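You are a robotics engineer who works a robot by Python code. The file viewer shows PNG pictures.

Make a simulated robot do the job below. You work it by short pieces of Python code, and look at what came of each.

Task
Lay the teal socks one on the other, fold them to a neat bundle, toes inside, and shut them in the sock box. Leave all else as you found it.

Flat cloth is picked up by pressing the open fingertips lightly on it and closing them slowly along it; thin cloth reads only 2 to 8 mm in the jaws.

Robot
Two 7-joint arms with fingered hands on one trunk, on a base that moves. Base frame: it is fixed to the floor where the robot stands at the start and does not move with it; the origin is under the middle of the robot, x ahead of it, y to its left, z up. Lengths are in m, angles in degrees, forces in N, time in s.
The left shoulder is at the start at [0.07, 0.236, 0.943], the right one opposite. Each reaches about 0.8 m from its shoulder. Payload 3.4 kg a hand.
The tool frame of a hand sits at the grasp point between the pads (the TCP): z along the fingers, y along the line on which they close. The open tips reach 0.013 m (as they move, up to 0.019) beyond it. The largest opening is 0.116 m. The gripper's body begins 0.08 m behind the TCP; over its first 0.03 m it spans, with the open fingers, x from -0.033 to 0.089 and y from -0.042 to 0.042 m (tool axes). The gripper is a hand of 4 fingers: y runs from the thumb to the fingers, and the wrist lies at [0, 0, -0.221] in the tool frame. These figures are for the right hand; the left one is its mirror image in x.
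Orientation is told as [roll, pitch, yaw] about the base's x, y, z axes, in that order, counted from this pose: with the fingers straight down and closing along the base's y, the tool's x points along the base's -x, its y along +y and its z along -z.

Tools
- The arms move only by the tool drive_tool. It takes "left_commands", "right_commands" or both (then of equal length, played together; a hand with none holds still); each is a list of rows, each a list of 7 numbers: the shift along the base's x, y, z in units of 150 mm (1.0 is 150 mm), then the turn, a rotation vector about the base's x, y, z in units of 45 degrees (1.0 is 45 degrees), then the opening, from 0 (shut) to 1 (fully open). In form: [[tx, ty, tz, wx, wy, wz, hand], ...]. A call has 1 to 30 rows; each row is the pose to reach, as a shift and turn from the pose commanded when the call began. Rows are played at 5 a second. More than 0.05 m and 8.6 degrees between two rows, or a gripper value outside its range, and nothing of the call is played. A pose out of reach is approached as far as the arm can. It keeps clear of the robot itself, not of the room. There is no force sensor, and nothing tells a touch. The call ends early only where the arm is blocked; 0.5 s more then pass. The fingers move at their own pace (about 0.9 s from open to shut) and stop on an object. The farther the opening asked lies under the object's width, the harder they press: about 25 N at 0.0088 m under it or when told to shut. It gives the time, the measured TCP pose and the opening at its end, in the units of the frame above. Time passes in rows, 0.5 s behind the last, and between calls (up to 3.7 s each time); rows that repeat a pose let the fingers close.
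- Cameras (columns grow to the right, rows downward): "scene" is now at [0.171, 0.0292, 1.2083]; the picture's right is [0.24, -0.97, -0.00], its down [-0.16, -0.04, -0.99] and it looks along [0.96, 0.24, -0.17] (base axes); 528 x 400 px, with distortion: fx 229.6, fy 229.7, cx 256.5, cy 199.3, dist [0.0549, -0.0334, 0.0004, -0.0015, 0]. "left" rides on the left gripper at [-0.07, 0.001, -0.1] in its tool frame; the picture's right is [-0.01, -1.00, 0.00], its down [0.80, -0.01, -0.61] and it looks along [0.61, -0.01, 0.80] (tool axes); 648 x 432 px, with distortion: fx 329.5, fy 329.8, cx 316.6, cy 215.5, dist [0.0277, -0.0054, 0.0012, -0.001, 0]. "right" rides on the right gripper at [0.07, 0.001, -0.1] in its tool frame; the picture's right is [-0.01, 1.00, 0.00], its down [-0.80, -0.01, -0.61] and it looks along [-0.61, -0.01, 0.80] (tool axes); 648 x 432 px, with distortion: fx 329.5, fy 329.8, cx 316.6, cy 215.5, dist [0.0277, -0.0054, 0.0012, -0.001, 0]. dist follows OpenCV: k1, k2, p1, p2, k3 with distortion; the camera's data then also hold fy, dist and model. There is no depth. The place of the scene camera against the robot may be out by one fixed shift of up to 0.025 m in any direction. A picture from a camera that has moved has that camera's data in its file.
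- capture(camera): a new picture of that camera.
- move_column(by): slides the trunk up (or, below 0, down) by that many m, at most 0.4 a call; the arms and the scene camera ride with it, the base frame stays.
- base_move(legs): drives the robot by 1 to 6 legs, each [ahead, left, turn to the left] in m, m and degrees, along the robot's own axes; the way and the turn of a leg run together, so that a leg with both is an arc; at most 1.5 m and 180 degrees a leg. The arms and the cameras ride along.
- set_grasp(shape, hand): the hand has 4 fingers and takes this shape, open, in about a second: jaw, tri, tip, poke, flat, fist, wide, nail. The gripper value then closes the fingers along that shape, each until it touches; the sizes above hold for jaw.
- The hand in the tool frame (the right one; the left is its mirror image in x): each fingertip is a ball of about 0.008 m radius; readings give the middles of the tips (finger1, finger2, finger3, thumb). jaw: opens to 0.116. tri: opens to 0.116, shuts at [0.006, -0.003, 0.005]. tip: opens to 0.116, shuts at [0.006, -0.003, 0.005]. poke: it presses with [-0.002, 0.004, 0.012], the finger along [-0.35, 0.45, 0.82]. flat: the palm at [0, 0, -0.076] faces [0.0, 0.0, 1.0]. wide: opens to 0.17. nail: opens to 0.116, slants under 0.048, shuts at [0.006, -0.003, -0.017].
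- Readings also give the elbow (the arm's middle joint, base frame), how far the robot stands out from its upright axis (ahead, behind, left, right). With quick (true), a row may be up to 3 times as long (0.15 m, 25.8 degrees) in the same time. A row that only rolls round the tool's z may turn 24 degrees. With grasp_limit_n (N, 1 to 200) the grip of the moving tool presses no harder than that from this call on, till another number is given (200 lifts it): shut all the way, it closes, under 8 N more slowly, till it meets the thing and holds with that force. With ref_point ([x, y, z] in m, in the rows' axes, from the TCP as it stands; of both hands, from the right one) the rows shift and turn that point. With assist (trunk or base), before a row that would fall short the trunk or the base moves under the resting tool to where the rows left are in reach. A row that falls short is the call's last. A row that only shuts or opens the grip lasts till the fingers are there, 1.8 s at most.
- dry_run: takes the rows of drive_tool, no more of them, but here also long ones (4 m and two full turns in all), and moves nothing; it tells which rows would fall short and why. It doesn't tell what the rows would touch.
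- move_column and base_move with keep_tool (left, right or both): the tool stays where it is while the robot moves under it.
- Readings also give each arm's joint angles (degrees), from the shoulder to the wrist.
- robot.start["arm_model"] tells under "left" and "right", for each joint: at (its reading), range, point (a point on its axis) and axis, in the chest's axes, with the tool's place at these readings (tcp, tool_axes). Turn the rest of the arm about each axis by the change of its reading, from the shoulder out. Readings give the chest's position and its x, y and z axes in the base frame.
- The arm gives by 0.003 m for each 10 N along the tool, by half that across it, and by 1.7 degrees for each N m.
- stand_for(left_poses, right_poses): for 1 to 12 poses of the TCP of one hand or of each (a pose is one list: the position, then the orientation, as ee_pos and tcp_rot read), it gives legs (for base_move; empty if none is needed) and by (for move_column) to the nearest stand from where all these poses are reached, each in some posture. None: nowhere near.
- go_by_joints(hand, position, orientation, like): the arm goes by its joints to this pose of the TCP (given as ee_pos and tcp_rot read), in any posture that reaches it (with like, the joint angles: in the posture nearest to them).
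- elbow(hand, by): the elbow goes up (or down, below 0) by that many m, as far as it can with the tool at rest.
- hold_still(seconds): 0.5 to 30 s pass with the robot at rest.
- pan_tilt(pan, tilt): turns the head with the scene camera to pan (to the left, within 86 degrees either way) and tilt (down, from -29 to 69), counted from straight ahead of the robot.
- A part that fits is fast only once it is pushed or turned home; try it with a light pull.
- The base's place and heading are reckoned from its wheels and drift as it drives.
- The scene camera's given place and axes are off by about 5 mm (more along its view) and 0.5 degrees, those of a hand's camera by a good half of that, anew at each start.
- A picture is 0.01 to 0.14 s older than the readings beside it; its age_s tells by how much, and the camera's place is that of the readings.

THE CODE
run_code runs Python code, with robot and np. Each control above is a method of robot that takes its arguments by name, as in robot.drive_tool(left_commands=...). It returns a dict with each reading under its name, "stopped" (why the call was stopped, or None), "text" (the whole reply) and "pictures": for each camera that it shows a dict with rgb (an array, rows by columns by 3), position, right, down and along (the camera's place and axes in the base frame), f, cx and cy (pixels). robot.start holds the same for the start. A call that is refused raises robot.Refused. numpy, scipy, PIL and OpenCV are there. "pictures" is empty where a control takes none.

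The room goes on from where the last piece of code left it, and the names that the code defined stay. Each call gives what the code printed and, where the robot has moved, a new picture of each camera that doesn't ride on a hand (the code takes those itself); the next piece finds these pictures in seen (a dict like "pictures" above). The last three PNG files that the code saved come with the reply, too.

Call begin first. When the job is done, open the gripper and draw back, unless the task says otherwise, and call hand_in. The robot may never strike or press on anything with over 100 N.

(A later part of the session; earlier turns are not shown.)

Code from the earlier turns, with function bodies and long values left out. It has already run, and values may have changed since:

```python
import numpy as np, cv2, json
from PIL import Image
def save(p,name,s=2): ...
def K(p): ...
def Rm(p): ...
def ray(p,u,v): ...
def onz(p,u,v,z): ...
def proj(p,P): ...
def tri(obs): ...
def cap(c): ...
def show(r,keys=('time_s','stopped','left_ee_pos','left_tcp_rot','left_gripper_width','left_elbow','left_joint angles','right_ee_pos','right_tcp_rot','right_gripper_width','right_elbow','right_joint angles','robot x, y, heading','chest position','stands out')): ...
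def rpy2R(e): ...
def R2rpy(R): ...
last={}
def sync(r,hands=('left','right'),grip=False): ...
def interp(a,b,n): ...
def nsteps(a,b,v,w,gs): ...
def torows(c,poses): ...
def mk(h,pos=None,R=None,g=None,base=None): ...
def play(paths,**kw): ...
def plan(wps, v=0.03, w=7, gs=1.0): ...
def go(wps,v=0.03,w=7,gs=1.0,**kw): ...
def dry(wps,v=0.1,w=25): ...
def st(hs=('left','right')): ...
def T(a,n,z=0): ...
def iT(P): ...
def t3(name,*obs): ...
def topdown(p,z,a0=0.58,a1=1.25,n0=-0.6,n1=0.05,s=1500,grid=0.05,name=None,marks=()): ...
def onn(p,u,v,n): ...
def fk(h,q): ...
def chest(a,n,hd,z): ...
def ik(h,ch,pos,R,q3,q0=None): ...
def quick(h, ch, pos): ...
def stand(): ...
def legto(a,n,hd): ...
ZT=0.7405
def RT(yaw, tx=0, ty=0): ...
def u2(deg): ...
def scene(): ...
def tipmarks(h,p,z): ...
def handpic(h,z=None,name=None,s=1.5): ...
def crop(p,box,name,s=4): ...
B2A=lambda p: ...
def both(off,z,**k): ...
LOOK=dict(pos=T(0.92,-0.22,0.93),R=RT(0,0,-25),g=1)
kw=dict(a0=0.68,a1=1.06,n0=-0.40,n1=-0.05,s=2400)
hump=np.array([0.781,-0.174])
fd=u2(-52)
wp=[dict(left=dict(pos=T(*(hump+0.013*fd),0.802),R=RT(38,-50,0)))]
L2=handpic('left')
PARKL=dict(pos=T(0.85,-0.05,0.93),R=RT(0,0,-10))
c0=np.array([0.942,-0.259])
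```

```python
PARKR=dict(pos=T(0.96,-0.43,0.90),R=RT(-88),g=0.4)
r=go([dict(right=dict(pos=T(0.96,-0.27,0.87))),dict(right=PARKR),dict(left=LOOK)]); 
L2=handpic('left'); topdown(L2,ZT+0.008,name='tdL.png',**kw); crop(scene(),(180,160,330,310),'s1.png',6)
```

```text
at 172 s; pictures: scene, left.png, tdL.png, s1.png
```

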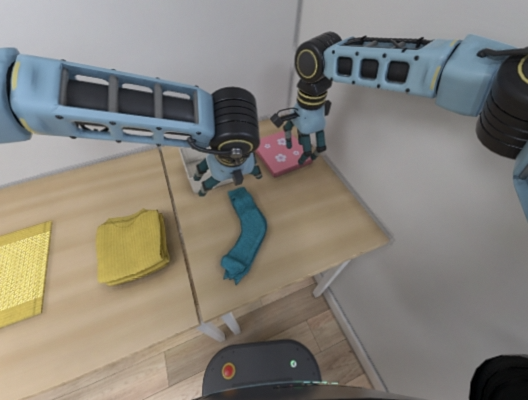

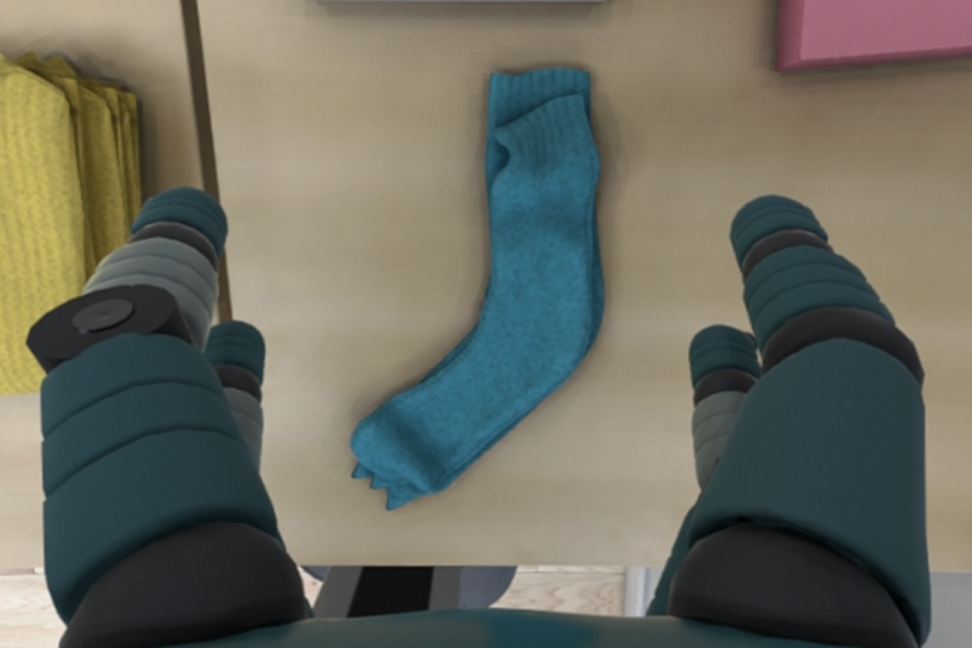

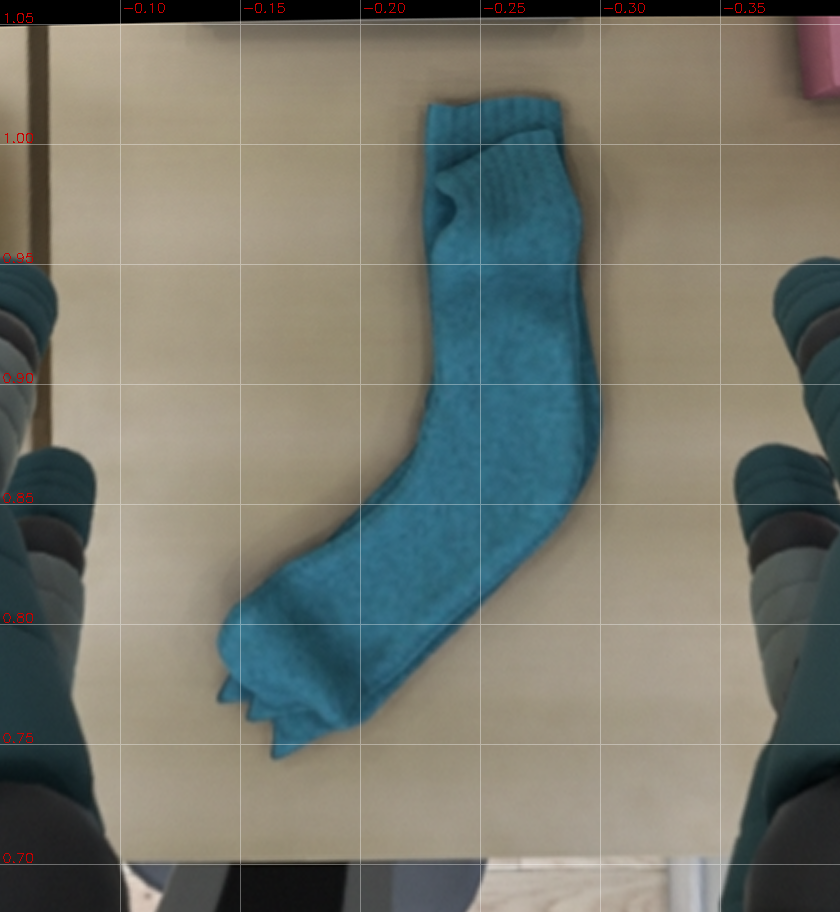

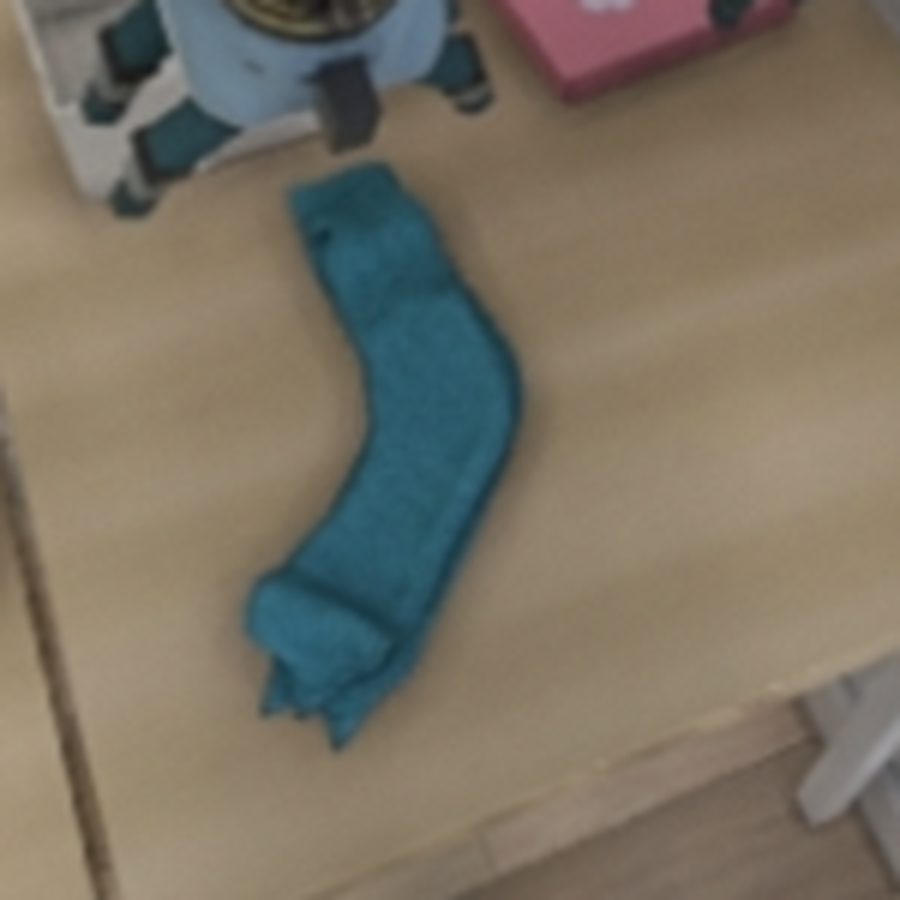

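```python
toe0=np.array([0.756,-0.1525]); fd=u2(-46)
for stn in [(0.45,-0.07,0,1.12),(0.45,-0.07,5,1.12),(0.45,-0.07,0,1.2)]:
    ch=chest(*stn); print(stn)
    for nm,p,R in [('toe',T(*(toe0+0.04*fd),0.755),RT(44)),('toe end',T(0.85,-0.235,0.785),RT(56,-50)),('withdraw',T(0.875,-0.25,0.81),RT(56,-50)),('cuff',T(0.95,-0.255,0.755),RT(-88)),('cuff end',T(0.80,-0.23,0.80),RT(-108,-50)),('box',T(1.12,-0.205,0.80),RT(-90))]:
        for q3 in (-90,-125):
            q,e,el=ik('right',ch,p,R,q3); print(' ',nm,iT(R[:,2]).round(2),round(e,3),q.round(0),el.round(3))
```

```text
(0.45, -0.07, 0, 1.12)
  toe [ 0.  0. -1.] 0.0 [ 61.  44. -90. 123.  62. -85. -54.] [ 0.709 -0.474  1.017]
  toe [ 0.  0. -1.] 0.0 [  96.   35. -125.  123.   76.  -61.  -44.] [ 0.755 -0.443  1.129]
  toe end [-0.64  0.43 -0.64] 0.0 [  68.   38.  -90.   68.  123.  -95. -121.] [ 0.732 -0.453  1.033]
  toe end [-0.64  0.43 -0.64] 0.0 [  87.   33. -125.   68.  148.  -85. -131.] [ 0.758 -0.436  1.093]
  withdraw [-0.64  0.43 -0.64] 0.0 [  71.   36.  -90.   61.  124. -101. -123.] [ 0.742 -0.444  1.044]
  withdraw [-0.64  0.43 -0.64] 0.0 [  89.   31. -125.   61.  149.  -91. -133.] [ 0.762 -0.429  1.1  ]
  cuff [ 0.  0. -1.] 0.0 [ 71.  40. -90.  87.  76. -78.  47.] [ 0.735 -0.458  1.048]
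  cuff [ 0.  0. -1.] 0.0 [  96.   33. -125.   87.   98.  -59.   48.] [ 0.759 -0.436  1.13 ]
  cuff end [ 0.73 -0.24 -0.64] 0.0 [  34.   46.  -90.  140.  -15. -108.  101.] [ 0.636 -0.482  0.946]
  cuff end [ 0.73 -0.24 -0.64] 0.0 [  75.   36. -125.  140.   10. -109.  132.] [ 0.74  -0.447  1.043]
  box [ 0.  0. -1.] 0.166 [ 80.  -3. -90.  11.  87. -72.  15.] [ 0.784 -0.261  1.073]
  box [ 0.  0. -1.] 0.166 [  83.   -4. -125.   11.  122.  -69.   14.] [ 0.784 -0.261  1.073]
(0.45, -0.07, 5, 1.12)
  toe [ 0.  0. -1.] 0.0 [ 60.  51. -90. 127.  61. -84. -51.] [ 0.725 -0.476  1.024]
  toe [ 0.  0. -1.] 0.0 [  95.   43. -125.  127.   72.  -63.  -41.] [ 0.768 -0.449  1.122]
  toe end [-0.64  0.43 -0.64] 0.0 [  67.   48.  -90.   75.  124.  -92. -120.] [ 0.741 -0.465  1.039]
  toe end [-0.64  0.43 -0.64] 0.0 [  88.   43. -125.   75.  145.  -82. -130.] [ 0.767 -0.448  1.098]
  withdraw [-0.64  0.43 -0.64] 0.0 [  70.   46.  -90.   69.  126.  -98. -121.] [ 0.75  -0.459  1.05 ]
  withdraw [-0.64  0.43 -0.64] 0.0 [  90.   42. -125.   69.  147.  -88. -131.] [ 0.771 -0.443  1.106]
  cuff [ 0.  0. -1.] 0.0 [ 71.  48. -90.  93.  76. -77.  49.] [ 0.745 -0.467  1.054]
  cuff [ 0.  0. -1.] 0.0 [  97.   42. -125.   93.   94.  -59.   51.] [ 0.769 -0.447  1.129]
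  cuff end [ 0.73 -0.24 -0.64] 0.0 [  32.   50.  -90.  143.  -16. -110.  104.] [ 0.658 -0.482  0.954]
  cuff end [ 0.73 -0.24 -0.64] 0.0 [  71.   41. -125.  143.    7. -112.  133.] [ 0.756 -0.443  1.035]
  box [ 0.  0. -1.] 0.078 [ 80.   2. -90.  11.  88. -76.  15.] [ 0.805 -0.256  1.073]
  box [ 0.  0. -1.] 0.078 [  83.    1. -125.   11.  123.  -73.   14.] [ 0.805 -0.256  1.073]
(0.45, -0.07, 0, 1.2)
  toe [ 0.  0. -1.] 0.0 [ 50.  40. -90. 112.  51. -79. -58.] [ 0.691 -0.461  1.054]
  toe [ 0.  0. -1.] 0.0 [  82.   32. -125.  112.   65.  -58.  -44.] [ 0.757 -0.431  1.149]
  toe end [-0.64  0.43 -0.64] 0.0 [  60.   29.  -90.   50.  119.  -93. -131.] [ 0.737 -0.413  1.074]
  toe end [-0.64  0.43 -0.64] 0.0 [  75.   25. -125.   50.  148.  -84. -140.] [ 0.762 -0.399  1.117]
  withdraw [-0.64  0.43 -0.64] 0.0 [  63.   27.  -90.   43.  120.  -99. -134.] [ 0.748 -0.403  1.086]
  withdraw [-0.64  0.43 -0.64] 0.0 [  76.   23. -125.   43.  149.  -91. -142.] [ 0.767 -0.391  1.123]
  cuff [ 0.  0. -1.] 0.0 [ 62.  34. -90.  76.  71. -70.  43.] [ 0.732 -0.436  1.089]
  cuff [ 0.  0. -1.] 0.0 [  84.   28. -125.   76.   95.  -52.   46.] [ 0.766 -0.415  1.16 ]
  cuff end [ 0.73 -0.24 -0.64] 0.0 [ 25.  44. -90. 126. -23. -97. 105.] [ 0.61  -0.475  1.004]
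  cuff end [ 0.73 -0.24 -0.64] 0.0 [  61.   35. -125.  126.   -2. -102.  131.] [ 0.717 -0.443  1.07 ]
  box [ 0.  0. -1.] 0.253 [ 71.  -3. -90.  11.  84. -59.  16.] [ 0.775 -0.263  1.115]
  box [ 0.  0. -1.] 0.253 [  75.   -4. -125.   11.  119.  -56.   15.] [ 0.775 -0.263  1.115]
at 172 s; pictures: none, as the robot has not moved
```

```python
lg=legto(0.445,-0.07,0); print(lg)
r=robot.base_move(legs=[lg]); sync(r); print(r['stopped'],stand(),iT(last['right_elbow']))
r=robot.move_column(by=1.16-last['chest position'][2]); sync(r); st()
r=go([dict(right=dict(pos=T(0.98,-0.40,0.93),R=RT(-30),g=0.4))]); print(iT(last['right_elbow']))
r=go([dict(left=LOOK)]); r=robot.pan_tilt(pan=-18,tilt=55)
L2=handpic('left'); topdown(L2,ZT+0.008,name='tdL.png',**kw); topdown(scene(),ZT+0.008,name='tdS.png',**kw); st()
```

```text
[-0.005385252701253547, 0.05274762709464638, 16.5]
None [ 0.44017031 -0.06922169  0.1       ] [ 0.77090451 -0.37508528  1.183     ]
left pos [0.8838 0.2906 0.9519] cmd [0.8838 0.2906 0.9519] rot [0.4, -24.7, 36.5] w 0.116 elb [0.64, 0.4716, 1.2483] q [111.5, 17.4, -112.4, 104.9, -98.8, 75.5, 14.7]
right pos [1.0387 0.146  0.9241] cmd [1.0387 0.146  0.9241] rot [-0.2, 0.0, -51.6] w 0.0467 elb [0.8548, -0.0901, 1.206] q [102.5, 20.6, -115.8, 63.0, 110.5, -77.0, 19.0]
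[ 0.695042   -0.50486548  1.2043    ]
left pos [0.9409 0.1102 0.9297] cmd [0.9398 0.1079 0.93  ] rot [-0.3, -25.1, 20.4] w 0.116 elb [0.6912, 0.332, 1.2075] q [101.9, -14.3, -107.6, 73.4, -98.8, 72.7, 1.3]
right pos [ 1.0567 -0.0417  0.9271] cmd [ 1.0577 -0.0407  0.93  ] rot [-0.1, 0.1, -9.8] w 0.0467 elb [0.8248, -0.235, 1.2048] q [107.1, 51.5, -117.0, 80.9, 102.5, -78.6, -34.4]
at 181 s; pictures: scene, left.png, tdL.png, tdS.png
```

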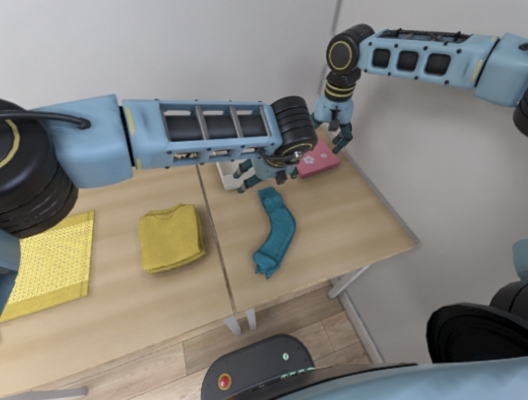

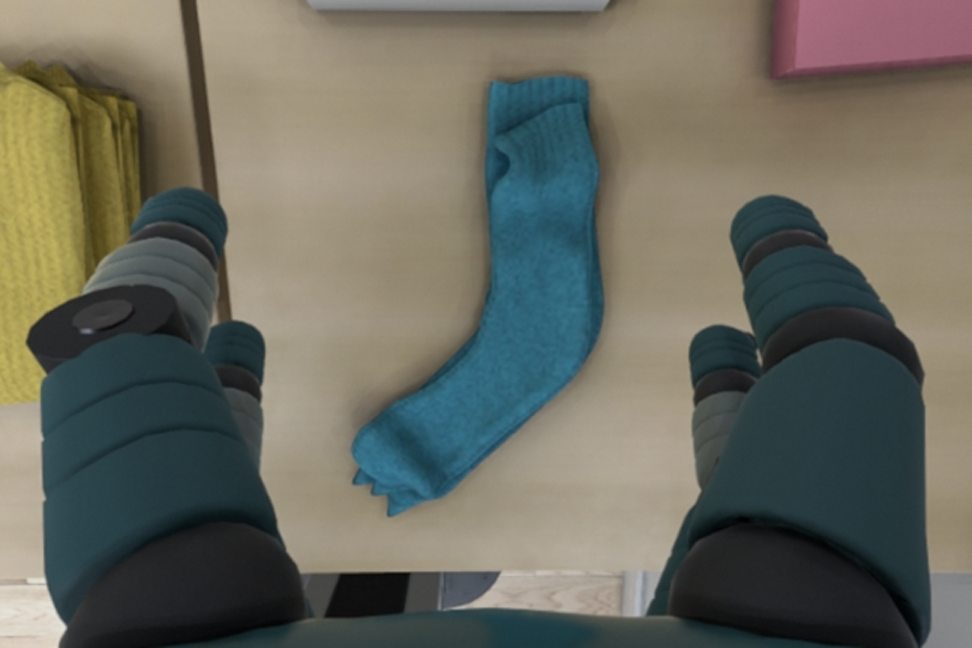

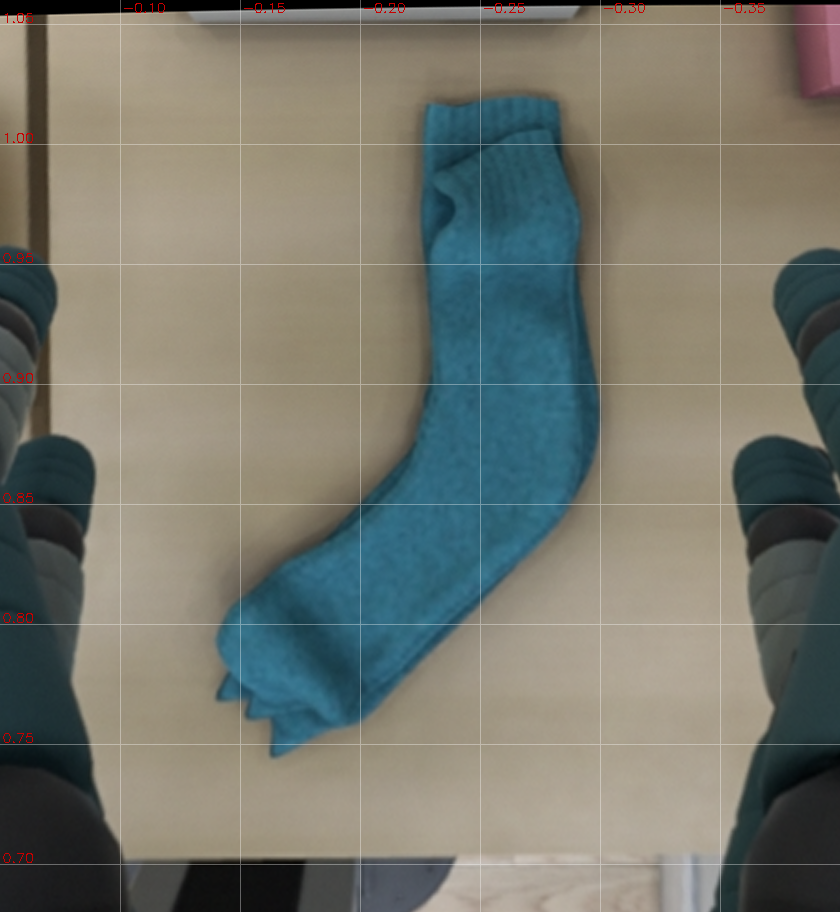

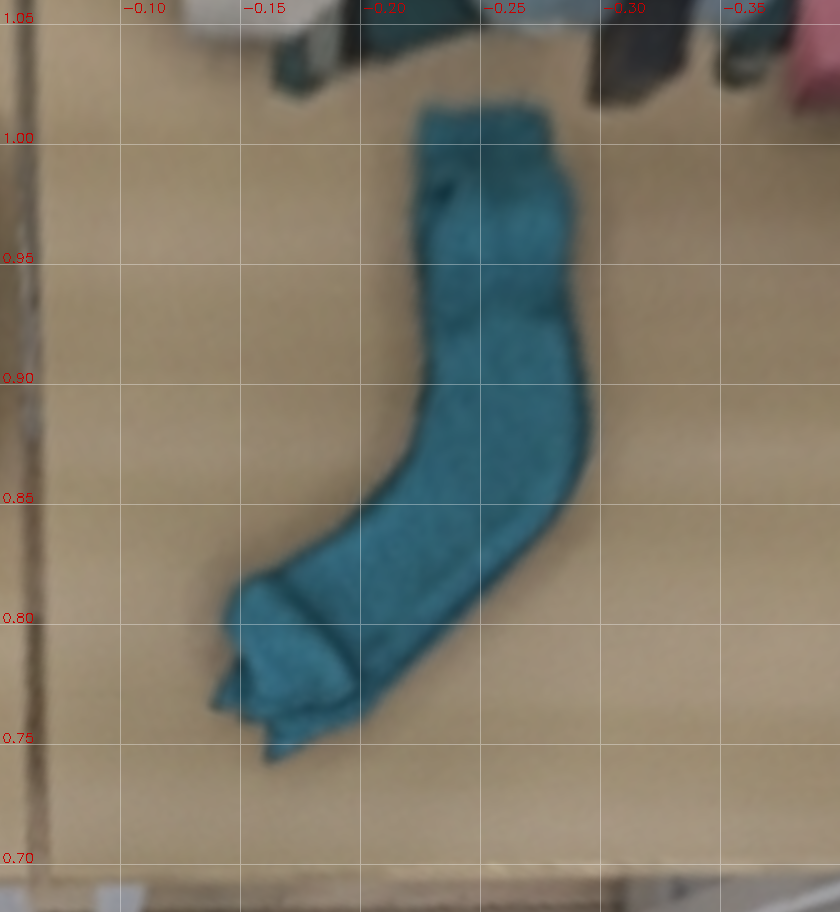

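```python
PARKL=dict(pos=T(0.90,0.14,1.0),R=RT(0,0,0))
r=go([dict(left=PARKL)])
gT=toe0+0.030*fd
wp=[dict(right=dict(pos=T(0.90,-0.22,0.90),R=RT(0))),dict(right=dict(pos=T(*gT,0.85),R=RT(44),g=0.40)),dict(right=dict(pos=T(*gT,0.80)))]
print(dry(wp))
for w_ in wp: r=go([w_]); print(iT(last['right_elbow']))
st(['right']); Rp=handpic('right',ZT+0.005)
```

```text
every row is in reach
right fingertips at the last pose, as now bent (base frame): [[0.753, 0.099, 0.795], [0.77, 0.133, 0.795], [0.826, 0.106, 0.795], [0.81, 0.072, 0.794]]
[ 0.72881944 -0.46001311  1.2161    ]
[ 0.73807472 -0.45125013  1.1992    ]
[ 0.74736558 -0.4377113   1.1718    ]
right pos [0.7898 0.102  0.7999] cmd [0.7895 0.1021 0.8   ] rot [0.3, -0.1, 63.9] w 0.0467 elb [0.852, -0.1557, 1.1718] q [96.9, 34.5, -123.9, 123.3, 77.4, -61.8, -43.6]
at 190 s; pictures: scene, right.png
```

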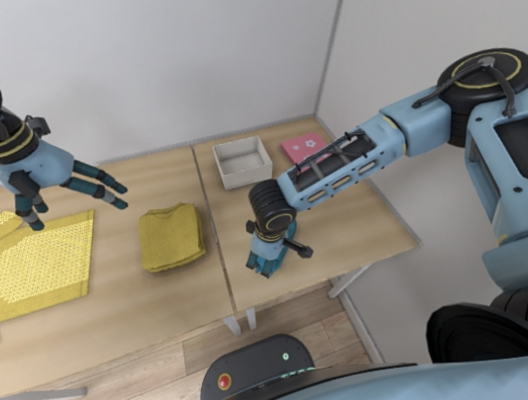

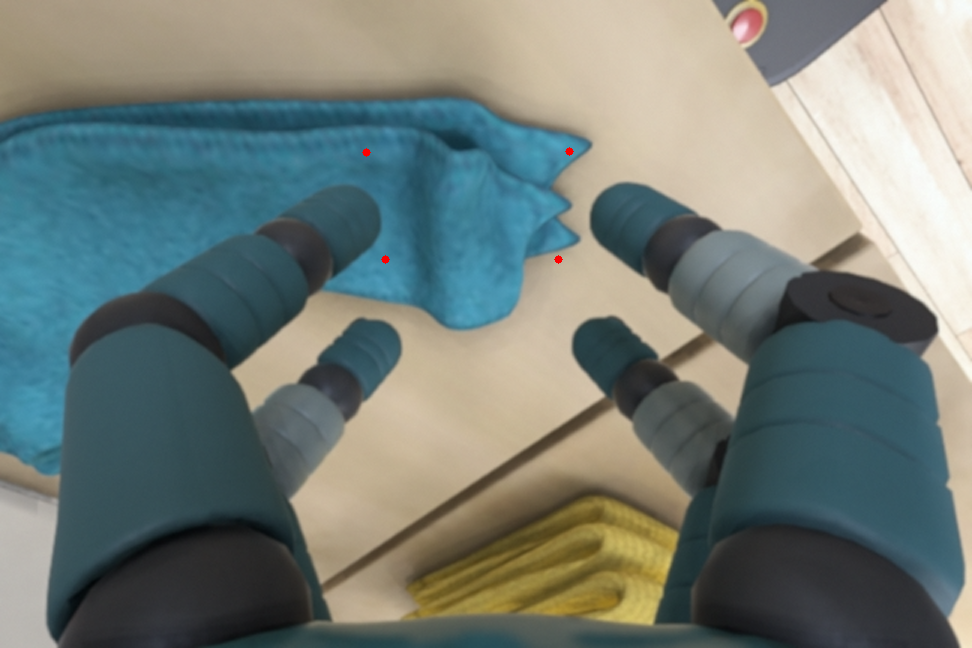

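```python
gT=gT-0.002*u2(44)
r=go([dict(right=dict(pos=T(*gT,0.77),R=RT(44,1.5)))],v=0.01)
r=go([dict(right=dict(pos=T(*gT,0.7528)))],v=0.004); st(['right']); Rp=handpic('right',name='r0.png')
r=go([dict(right=dict(g=0.03),n=14),dict(right=dict(g=0),n=2),dict(right={},n=2)]); st(['right']); Rp=handpic('right',name='r1.png')
r=go([dict(right=dict(pos=T(*(gT+0.004*fd),0.78),R=RT(44)))],v=0.006); st(['right']); Rp=handpic('right',name='r2.png')
```

```text
right pos [0.7881 0.1016 0.7539] cmd [0.7887 0.1003 0.7528] rot [-1.7, -0.3, 64.0] w 0.0475 elb [0.8553, -0.138, 1.1519] q [91.7, 29.8, -128.1, 118.6, 69.9, -58.1, -39.3]
right pos [0.788  0.1012 0.7538] cmd [0.7887 0.1003 0.7528] rot [-1.5, -0.4, 64.0] w 0.0135 elb [0.8566, -0.1377, 1.15] q [91.6, 30.0, -128.2, 118.6, 69.7, -57.9, -39.3]
right pos [0.7927 0.0991 0.7804] cmd [0.7922 0.0986 0.78  ] rot [-0.1, -0.2, 63.8] w 0.0135 elb [0.8518, -0.1531, 1.1608] q [94.8, 33.2, -126.4, 121.0, 74.4, -59.2, -43.0]
at 200 s; pictures: scene, r0.png, r1.png, r2.png
```

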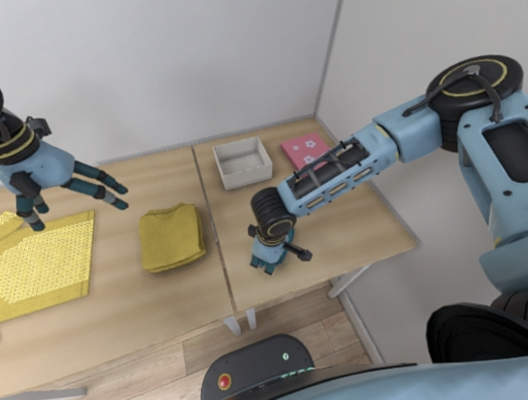

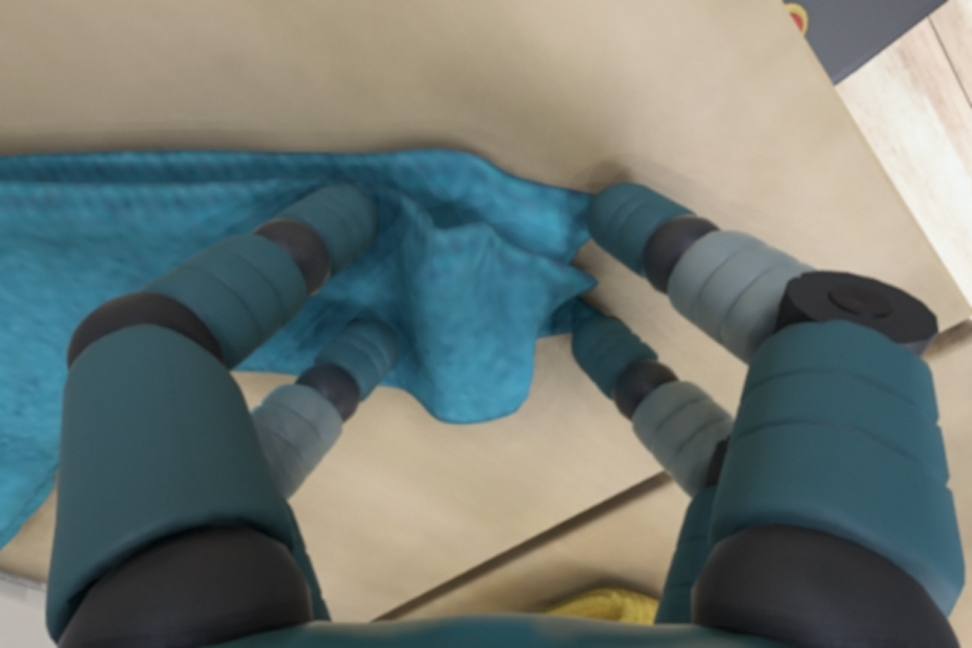

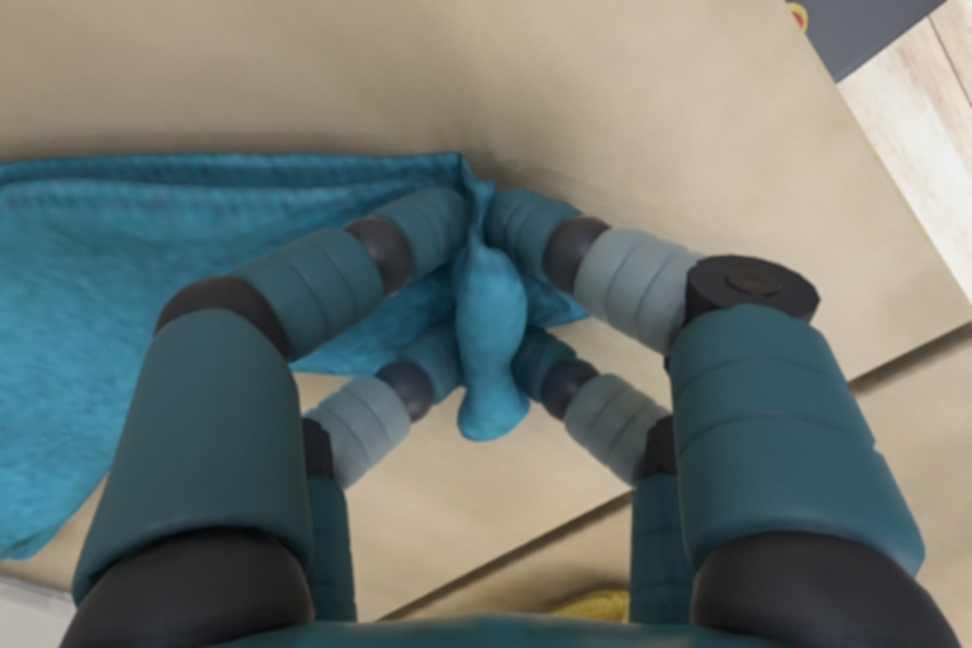

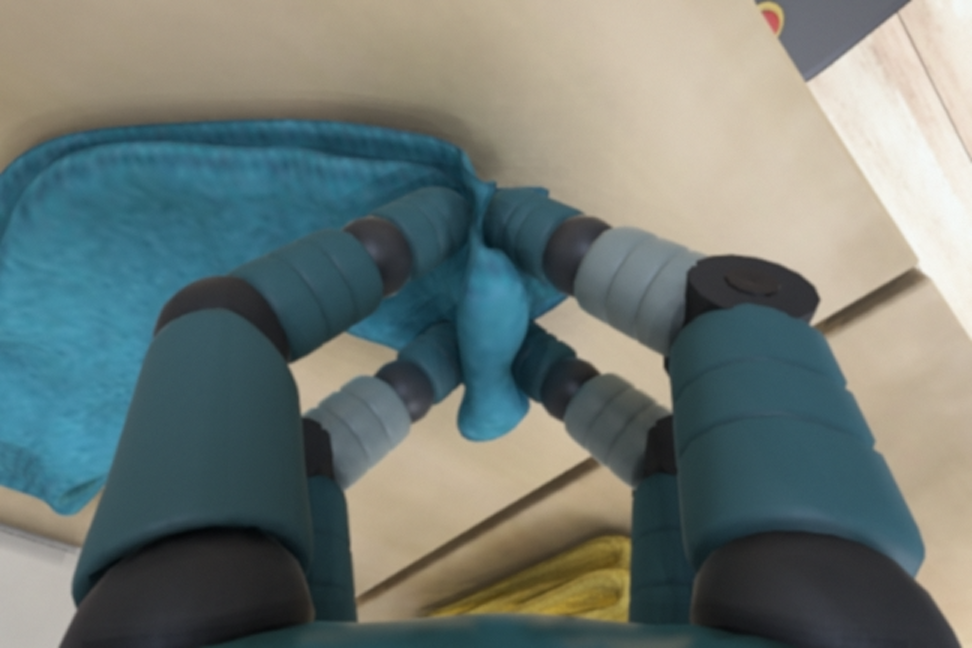

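```python
pT=gT+0.004*fd+np.array([-0.027,0.0])
r=go([dict(right=dict(pos=T(*pT,0.772),R=RT(49)))],v=0.004)
SIDE=dict(pos=T(0.90,-0.085,0.85),R=RT(50,0,15),g=1)
wp=[dict(left=SIDE)]; print(dry(wp)); r=go(wp); st()
Lp=handpic('left'); topdown(Lp,ZT+0.008,name='tdL.png',**kw); Rp=handpic('right')
```

```text
every row is in reach
left fingertips at the last pose, as now bent (base frame): [[0.819, 0.267, 0.84], [0.806, 0.232, 0.85], [0.931, 0.187, 0.85], [0.943, 0.221, 0.841]]
left pos [0.8758 0.2279 0.8504] cmd [0.8748 0.2279 0.85  ] rot [0.0, 14.9, 70.0] w 0.116 elb [0.6626, 0.4596, 1.1524] q [89.9, 13.9, -107.8, 78.2, -71.6, 66.9, 18.7]
right pos [0.7666 0.0892 0.7698] cmd [0.7669 0.0893 0.772 ] rot [0.0, -0.1, 68.9] w 0.0135 elb [0.8551, -0.1488, 1.1562] q [92.9, 32.6, -128.5, 124.4, 68.9, -58.7, -41.8]
at 205 s; pictures: scene, left.png, tdL.png, right.png
```

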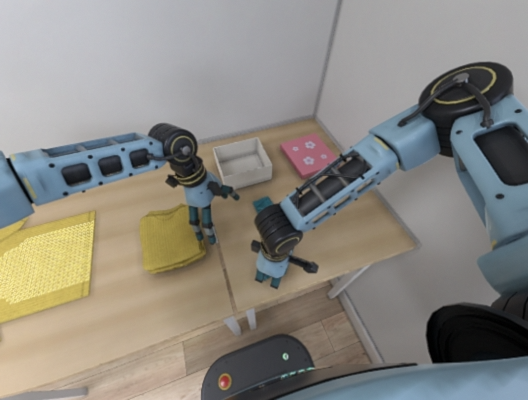

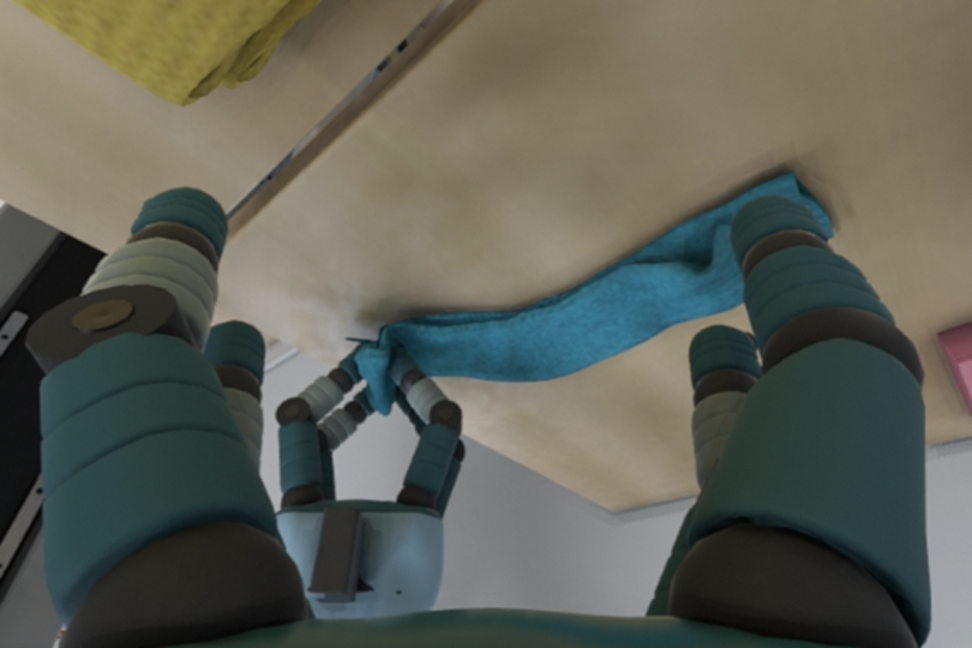

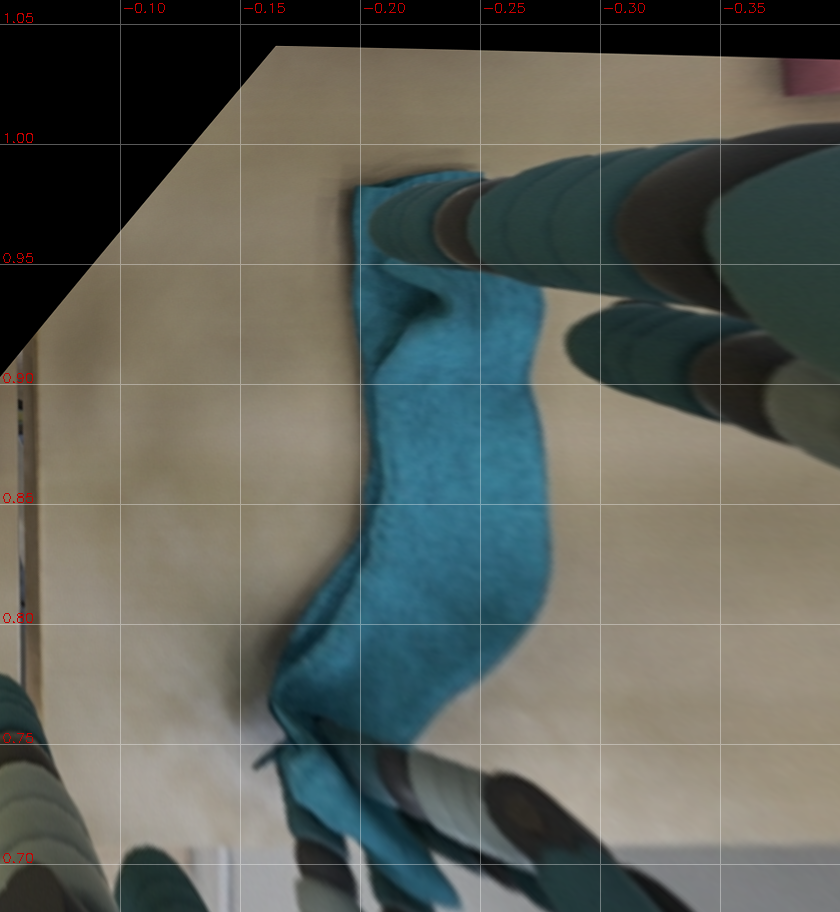

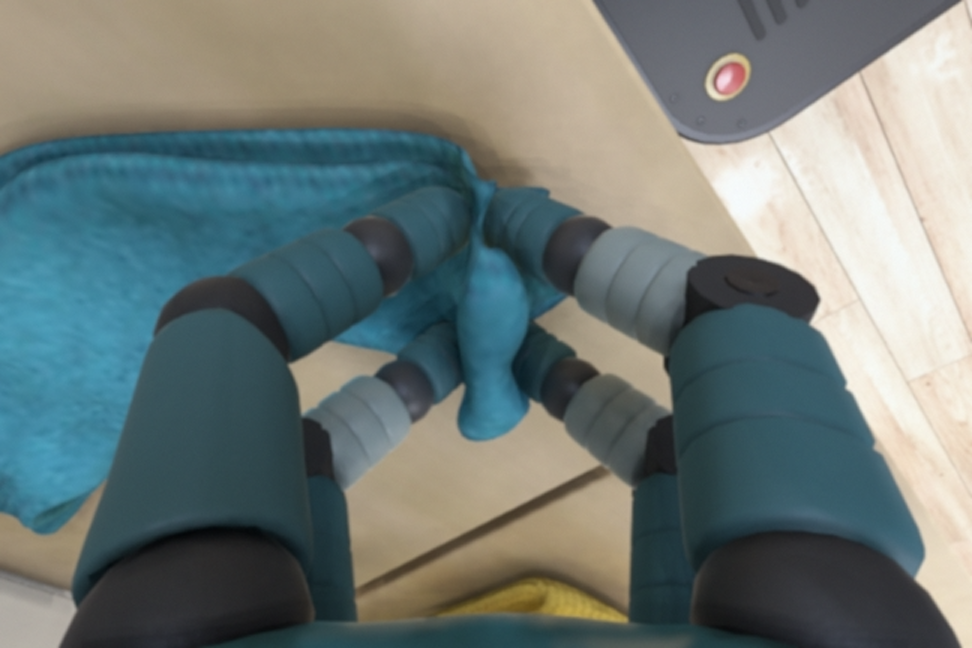

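```python
def sidepic(name='side.png',h='left',box=None,s=2):
    p=cap(h); im=Image.fromarray(p['rgb'][::-1,::-1].copy())
    if box: im=im.crop(box)
    im.resize((int(im.width*s),int(im.height*s)),Image.LANCZOS).save(name); return p
f2=u2(-37)
wp=[dict(right=dict(pos=T(*(pT+0.012*f2),0.795),R=RT(53,-10))),dict(right=dict(pos=T(*(pT+0.04*f2),0.812),R=RT(56,-30)))]
print(dry(wp)); r=go(wp,v=0.005,w=4); st(['right']); print(iT(last['right_elbow']))
sidepic('side0.png',box=(150,60,550,330),s=2.4)
wp=[dict(right=dict(pos=T(0.808,-0.216,0.807),R=RT(62,-48)))]
print(dry(wp)); r=go(wp,v=0.005,w=4); st(['right']); print(iT(last['right_elbow']))
sidepic('side1.png',box=(150,60,550,330),s=2.4); Rp=handpic('right')
```

```text
every row is in reach
right fingertips at the last pose, as now bent (base frame): [[0.795, 0.061, 0.812], [0.801, 0.099, 0.813], [0.816, 0.095, 0.805], [0.809, 0.058, 0.804]]
right pos [0.8058 0.0786 0.8109] cmd [0.8051 0.0776 0.812 ] rot [30.0, 0.1, 76.0] w 0.0135 elb [0.8413, -0.2112, 1.1442] q [88.3, 45.9, -117.0, 104.2, 114.6, -64.4, -100.4]
[ 0.71832875 -0.48620463  1.1442    ]
every row is in reach
right fingertips at the last pose, as now bent (base frame): [[0.824, 0.056, 0.81], [0.827, 0.094, 0.811], [0.84, 0.092, 0.798], [0.836, 0.054, 0.797]]
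right pos [0.8344 0.0742 0.8062] cmd [0.8331 0.0734 0.807 ] rot [47.9, 0.0, 81.7] w 0.0133 elb [0.8447, -0.1708, 1.106] q [77.9, 37.1, -110.5, 76.6, 131.1, -83.6, -124.2]
[ 0.73534132 -0.44940391  1.106     ]
at 211 s; pictures: scene, side0.png, side1.png, right.png
```

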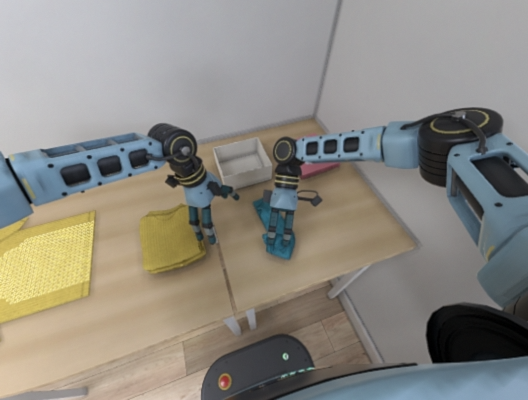

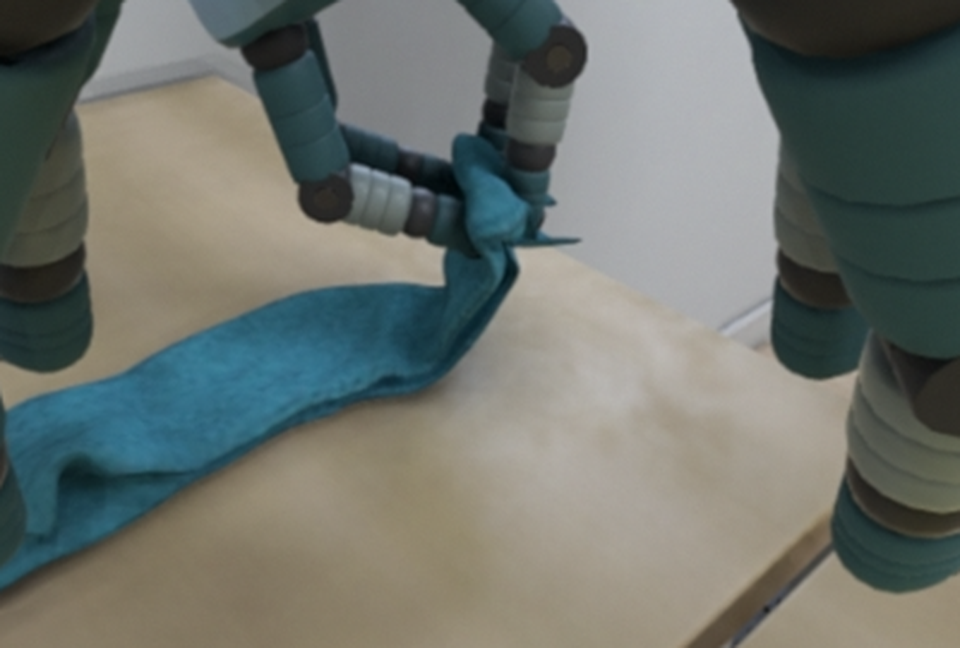

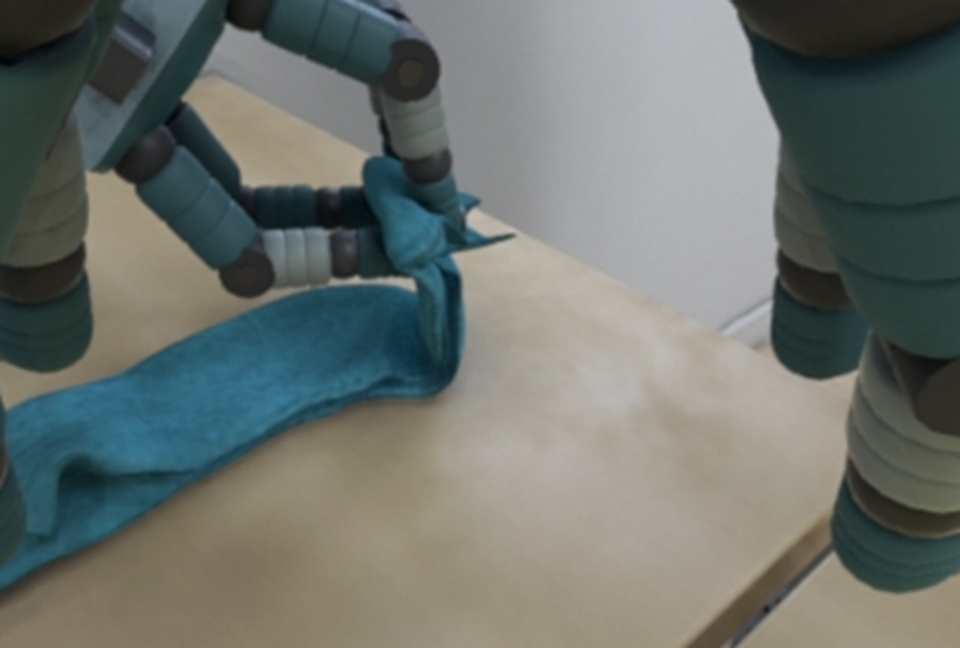

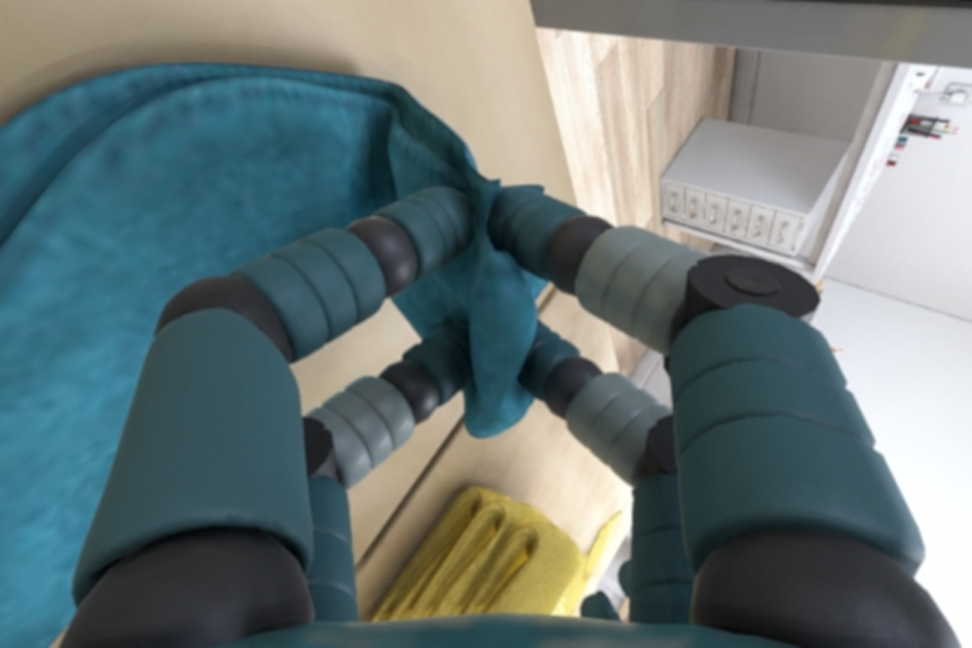

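```python
wp=[dict(right=dict(pos=T(0.822,-0.224,0.795),R=RT(64,-55))),dict(right=dict(pos=T(0.830,-0.229,0.779),R=RT(66,-60)))]
print(dry(wp)); r=go(wp,v=0.004,w=3); st(['right']); print(iT(last['right_elbow']))
sidepic('side1.png',box=(150,60,550,330),s=2.4); Rp=handpic('right'); crop(scene(),(200,160,350,310),'s1.png',6)
```

```text
every row is in reach
right fingertips at the last pose, as now bent (base frame): [[0.852, 0.051, 0.783], [0.851, 0.089, 0.784], [0.861, 0.088, 0.771], [0.86, 0.05, 0.768]]
right pos [0.8593 0.068  0.7782] cmd [0.8583 0.0687 0.779 ] rot [59.9, 0.2, 85.7] w 0.0133 elb [0.8345, -0.0915, 1.053] q [67.2, 19.4, -108.3, 38.2, 135.4, -104.1, -142.3]
[ 0.75287865 -0.37139768  1.053     ]
at 215 s; pictures: scene, side1.png, right.png, s1.png
```

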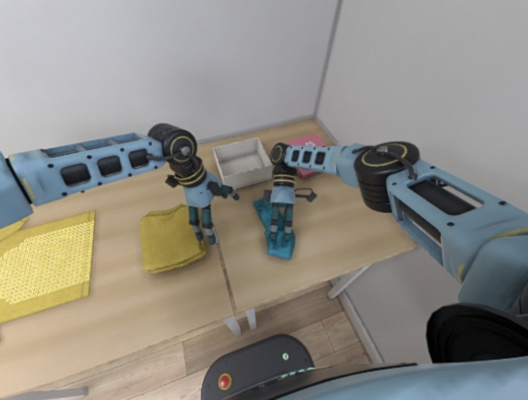

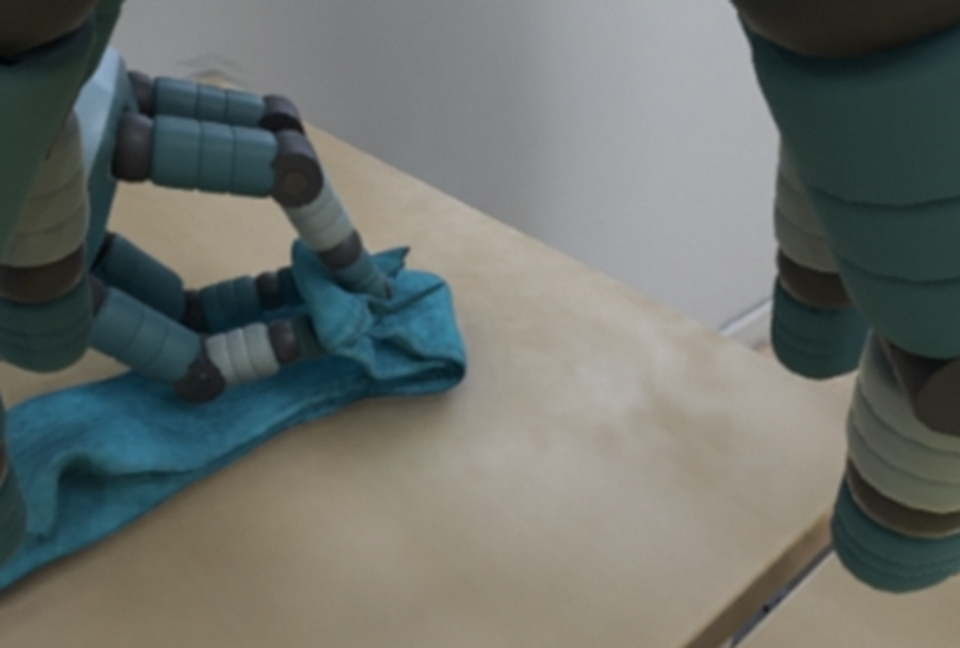

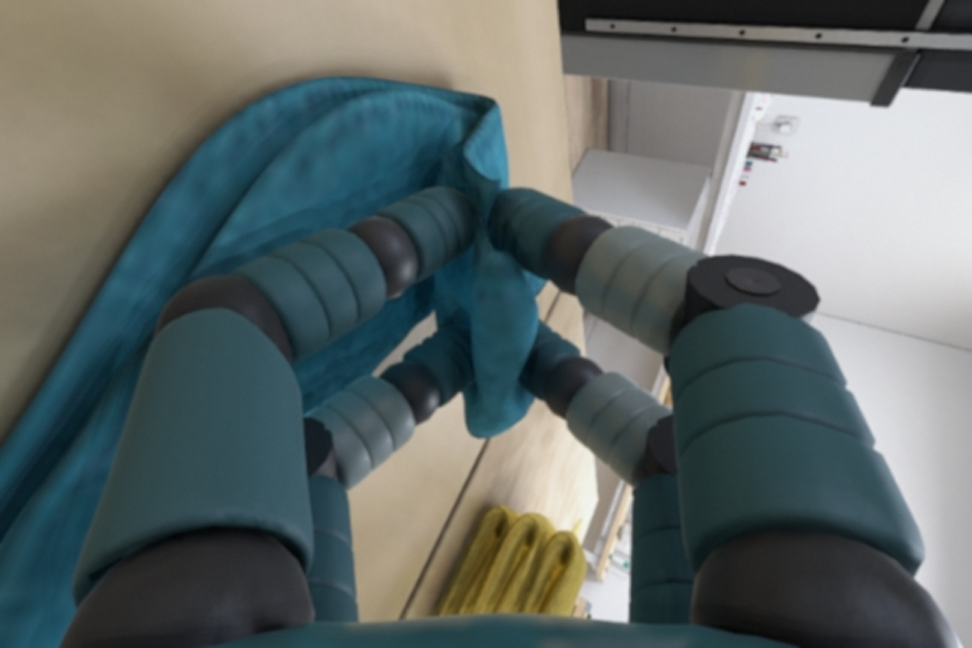

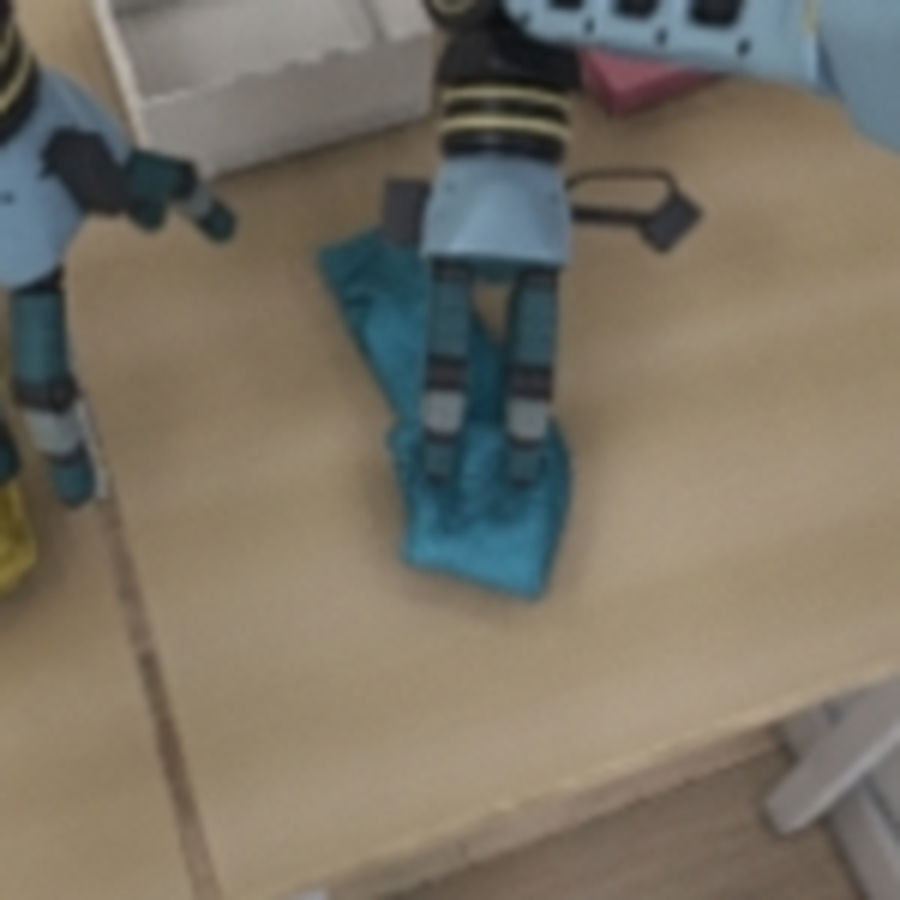

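```python
wp=[dict(right=dict(pos=T(0.835,-0.231,0.779),R=RT(66,-58))),dict(right=dict(pos=T(0.833,-0.231,0.788),g=0.27),n=5)]
r=go(wp,v=0.004,w=3); sidepic('side0.png',box=(150,60,550,330),s=2.4)
wp=[dict(right=dict(pos=T(0.862,-0.238,0.788),R=RT(72,-48))),dict(right=dict(pos=T(0.895,-0.24,0.80),R=RT(72,-40)))]
print(dry(wp)); r=go(wp[:1],v=0.004,w=3); sidepic('side1.png',box=(150,60,550,330),s=2.4)
r=go(wp[1:],v=0.004,w=3); st(['right']); sidepic('side2.png',box=(150,60,550,330),s=2.4)
```

```text
every row is in reach
right fingertips at the last pose, as now bent (base frame): [[0.903, 0.061, 0.811], [0.901, 0.099, 0.81], [0.937, 0.101, 0.78], [0.939, 0.063, 0.78]]
right pos [0.9237 0.0817 0.7987] cmd [0.9231 0.0806 0.8   ] rot [40.3, 0.1, 92.2] w 0.0307 elb [0.8472, -0.0877, 1.0985] q [78.1, 19.6, -112.1, 44.6, 126.8, -95.0, -142.4]
at 221 s; pictures: scene, side0.png, side1.png, side2.png
```

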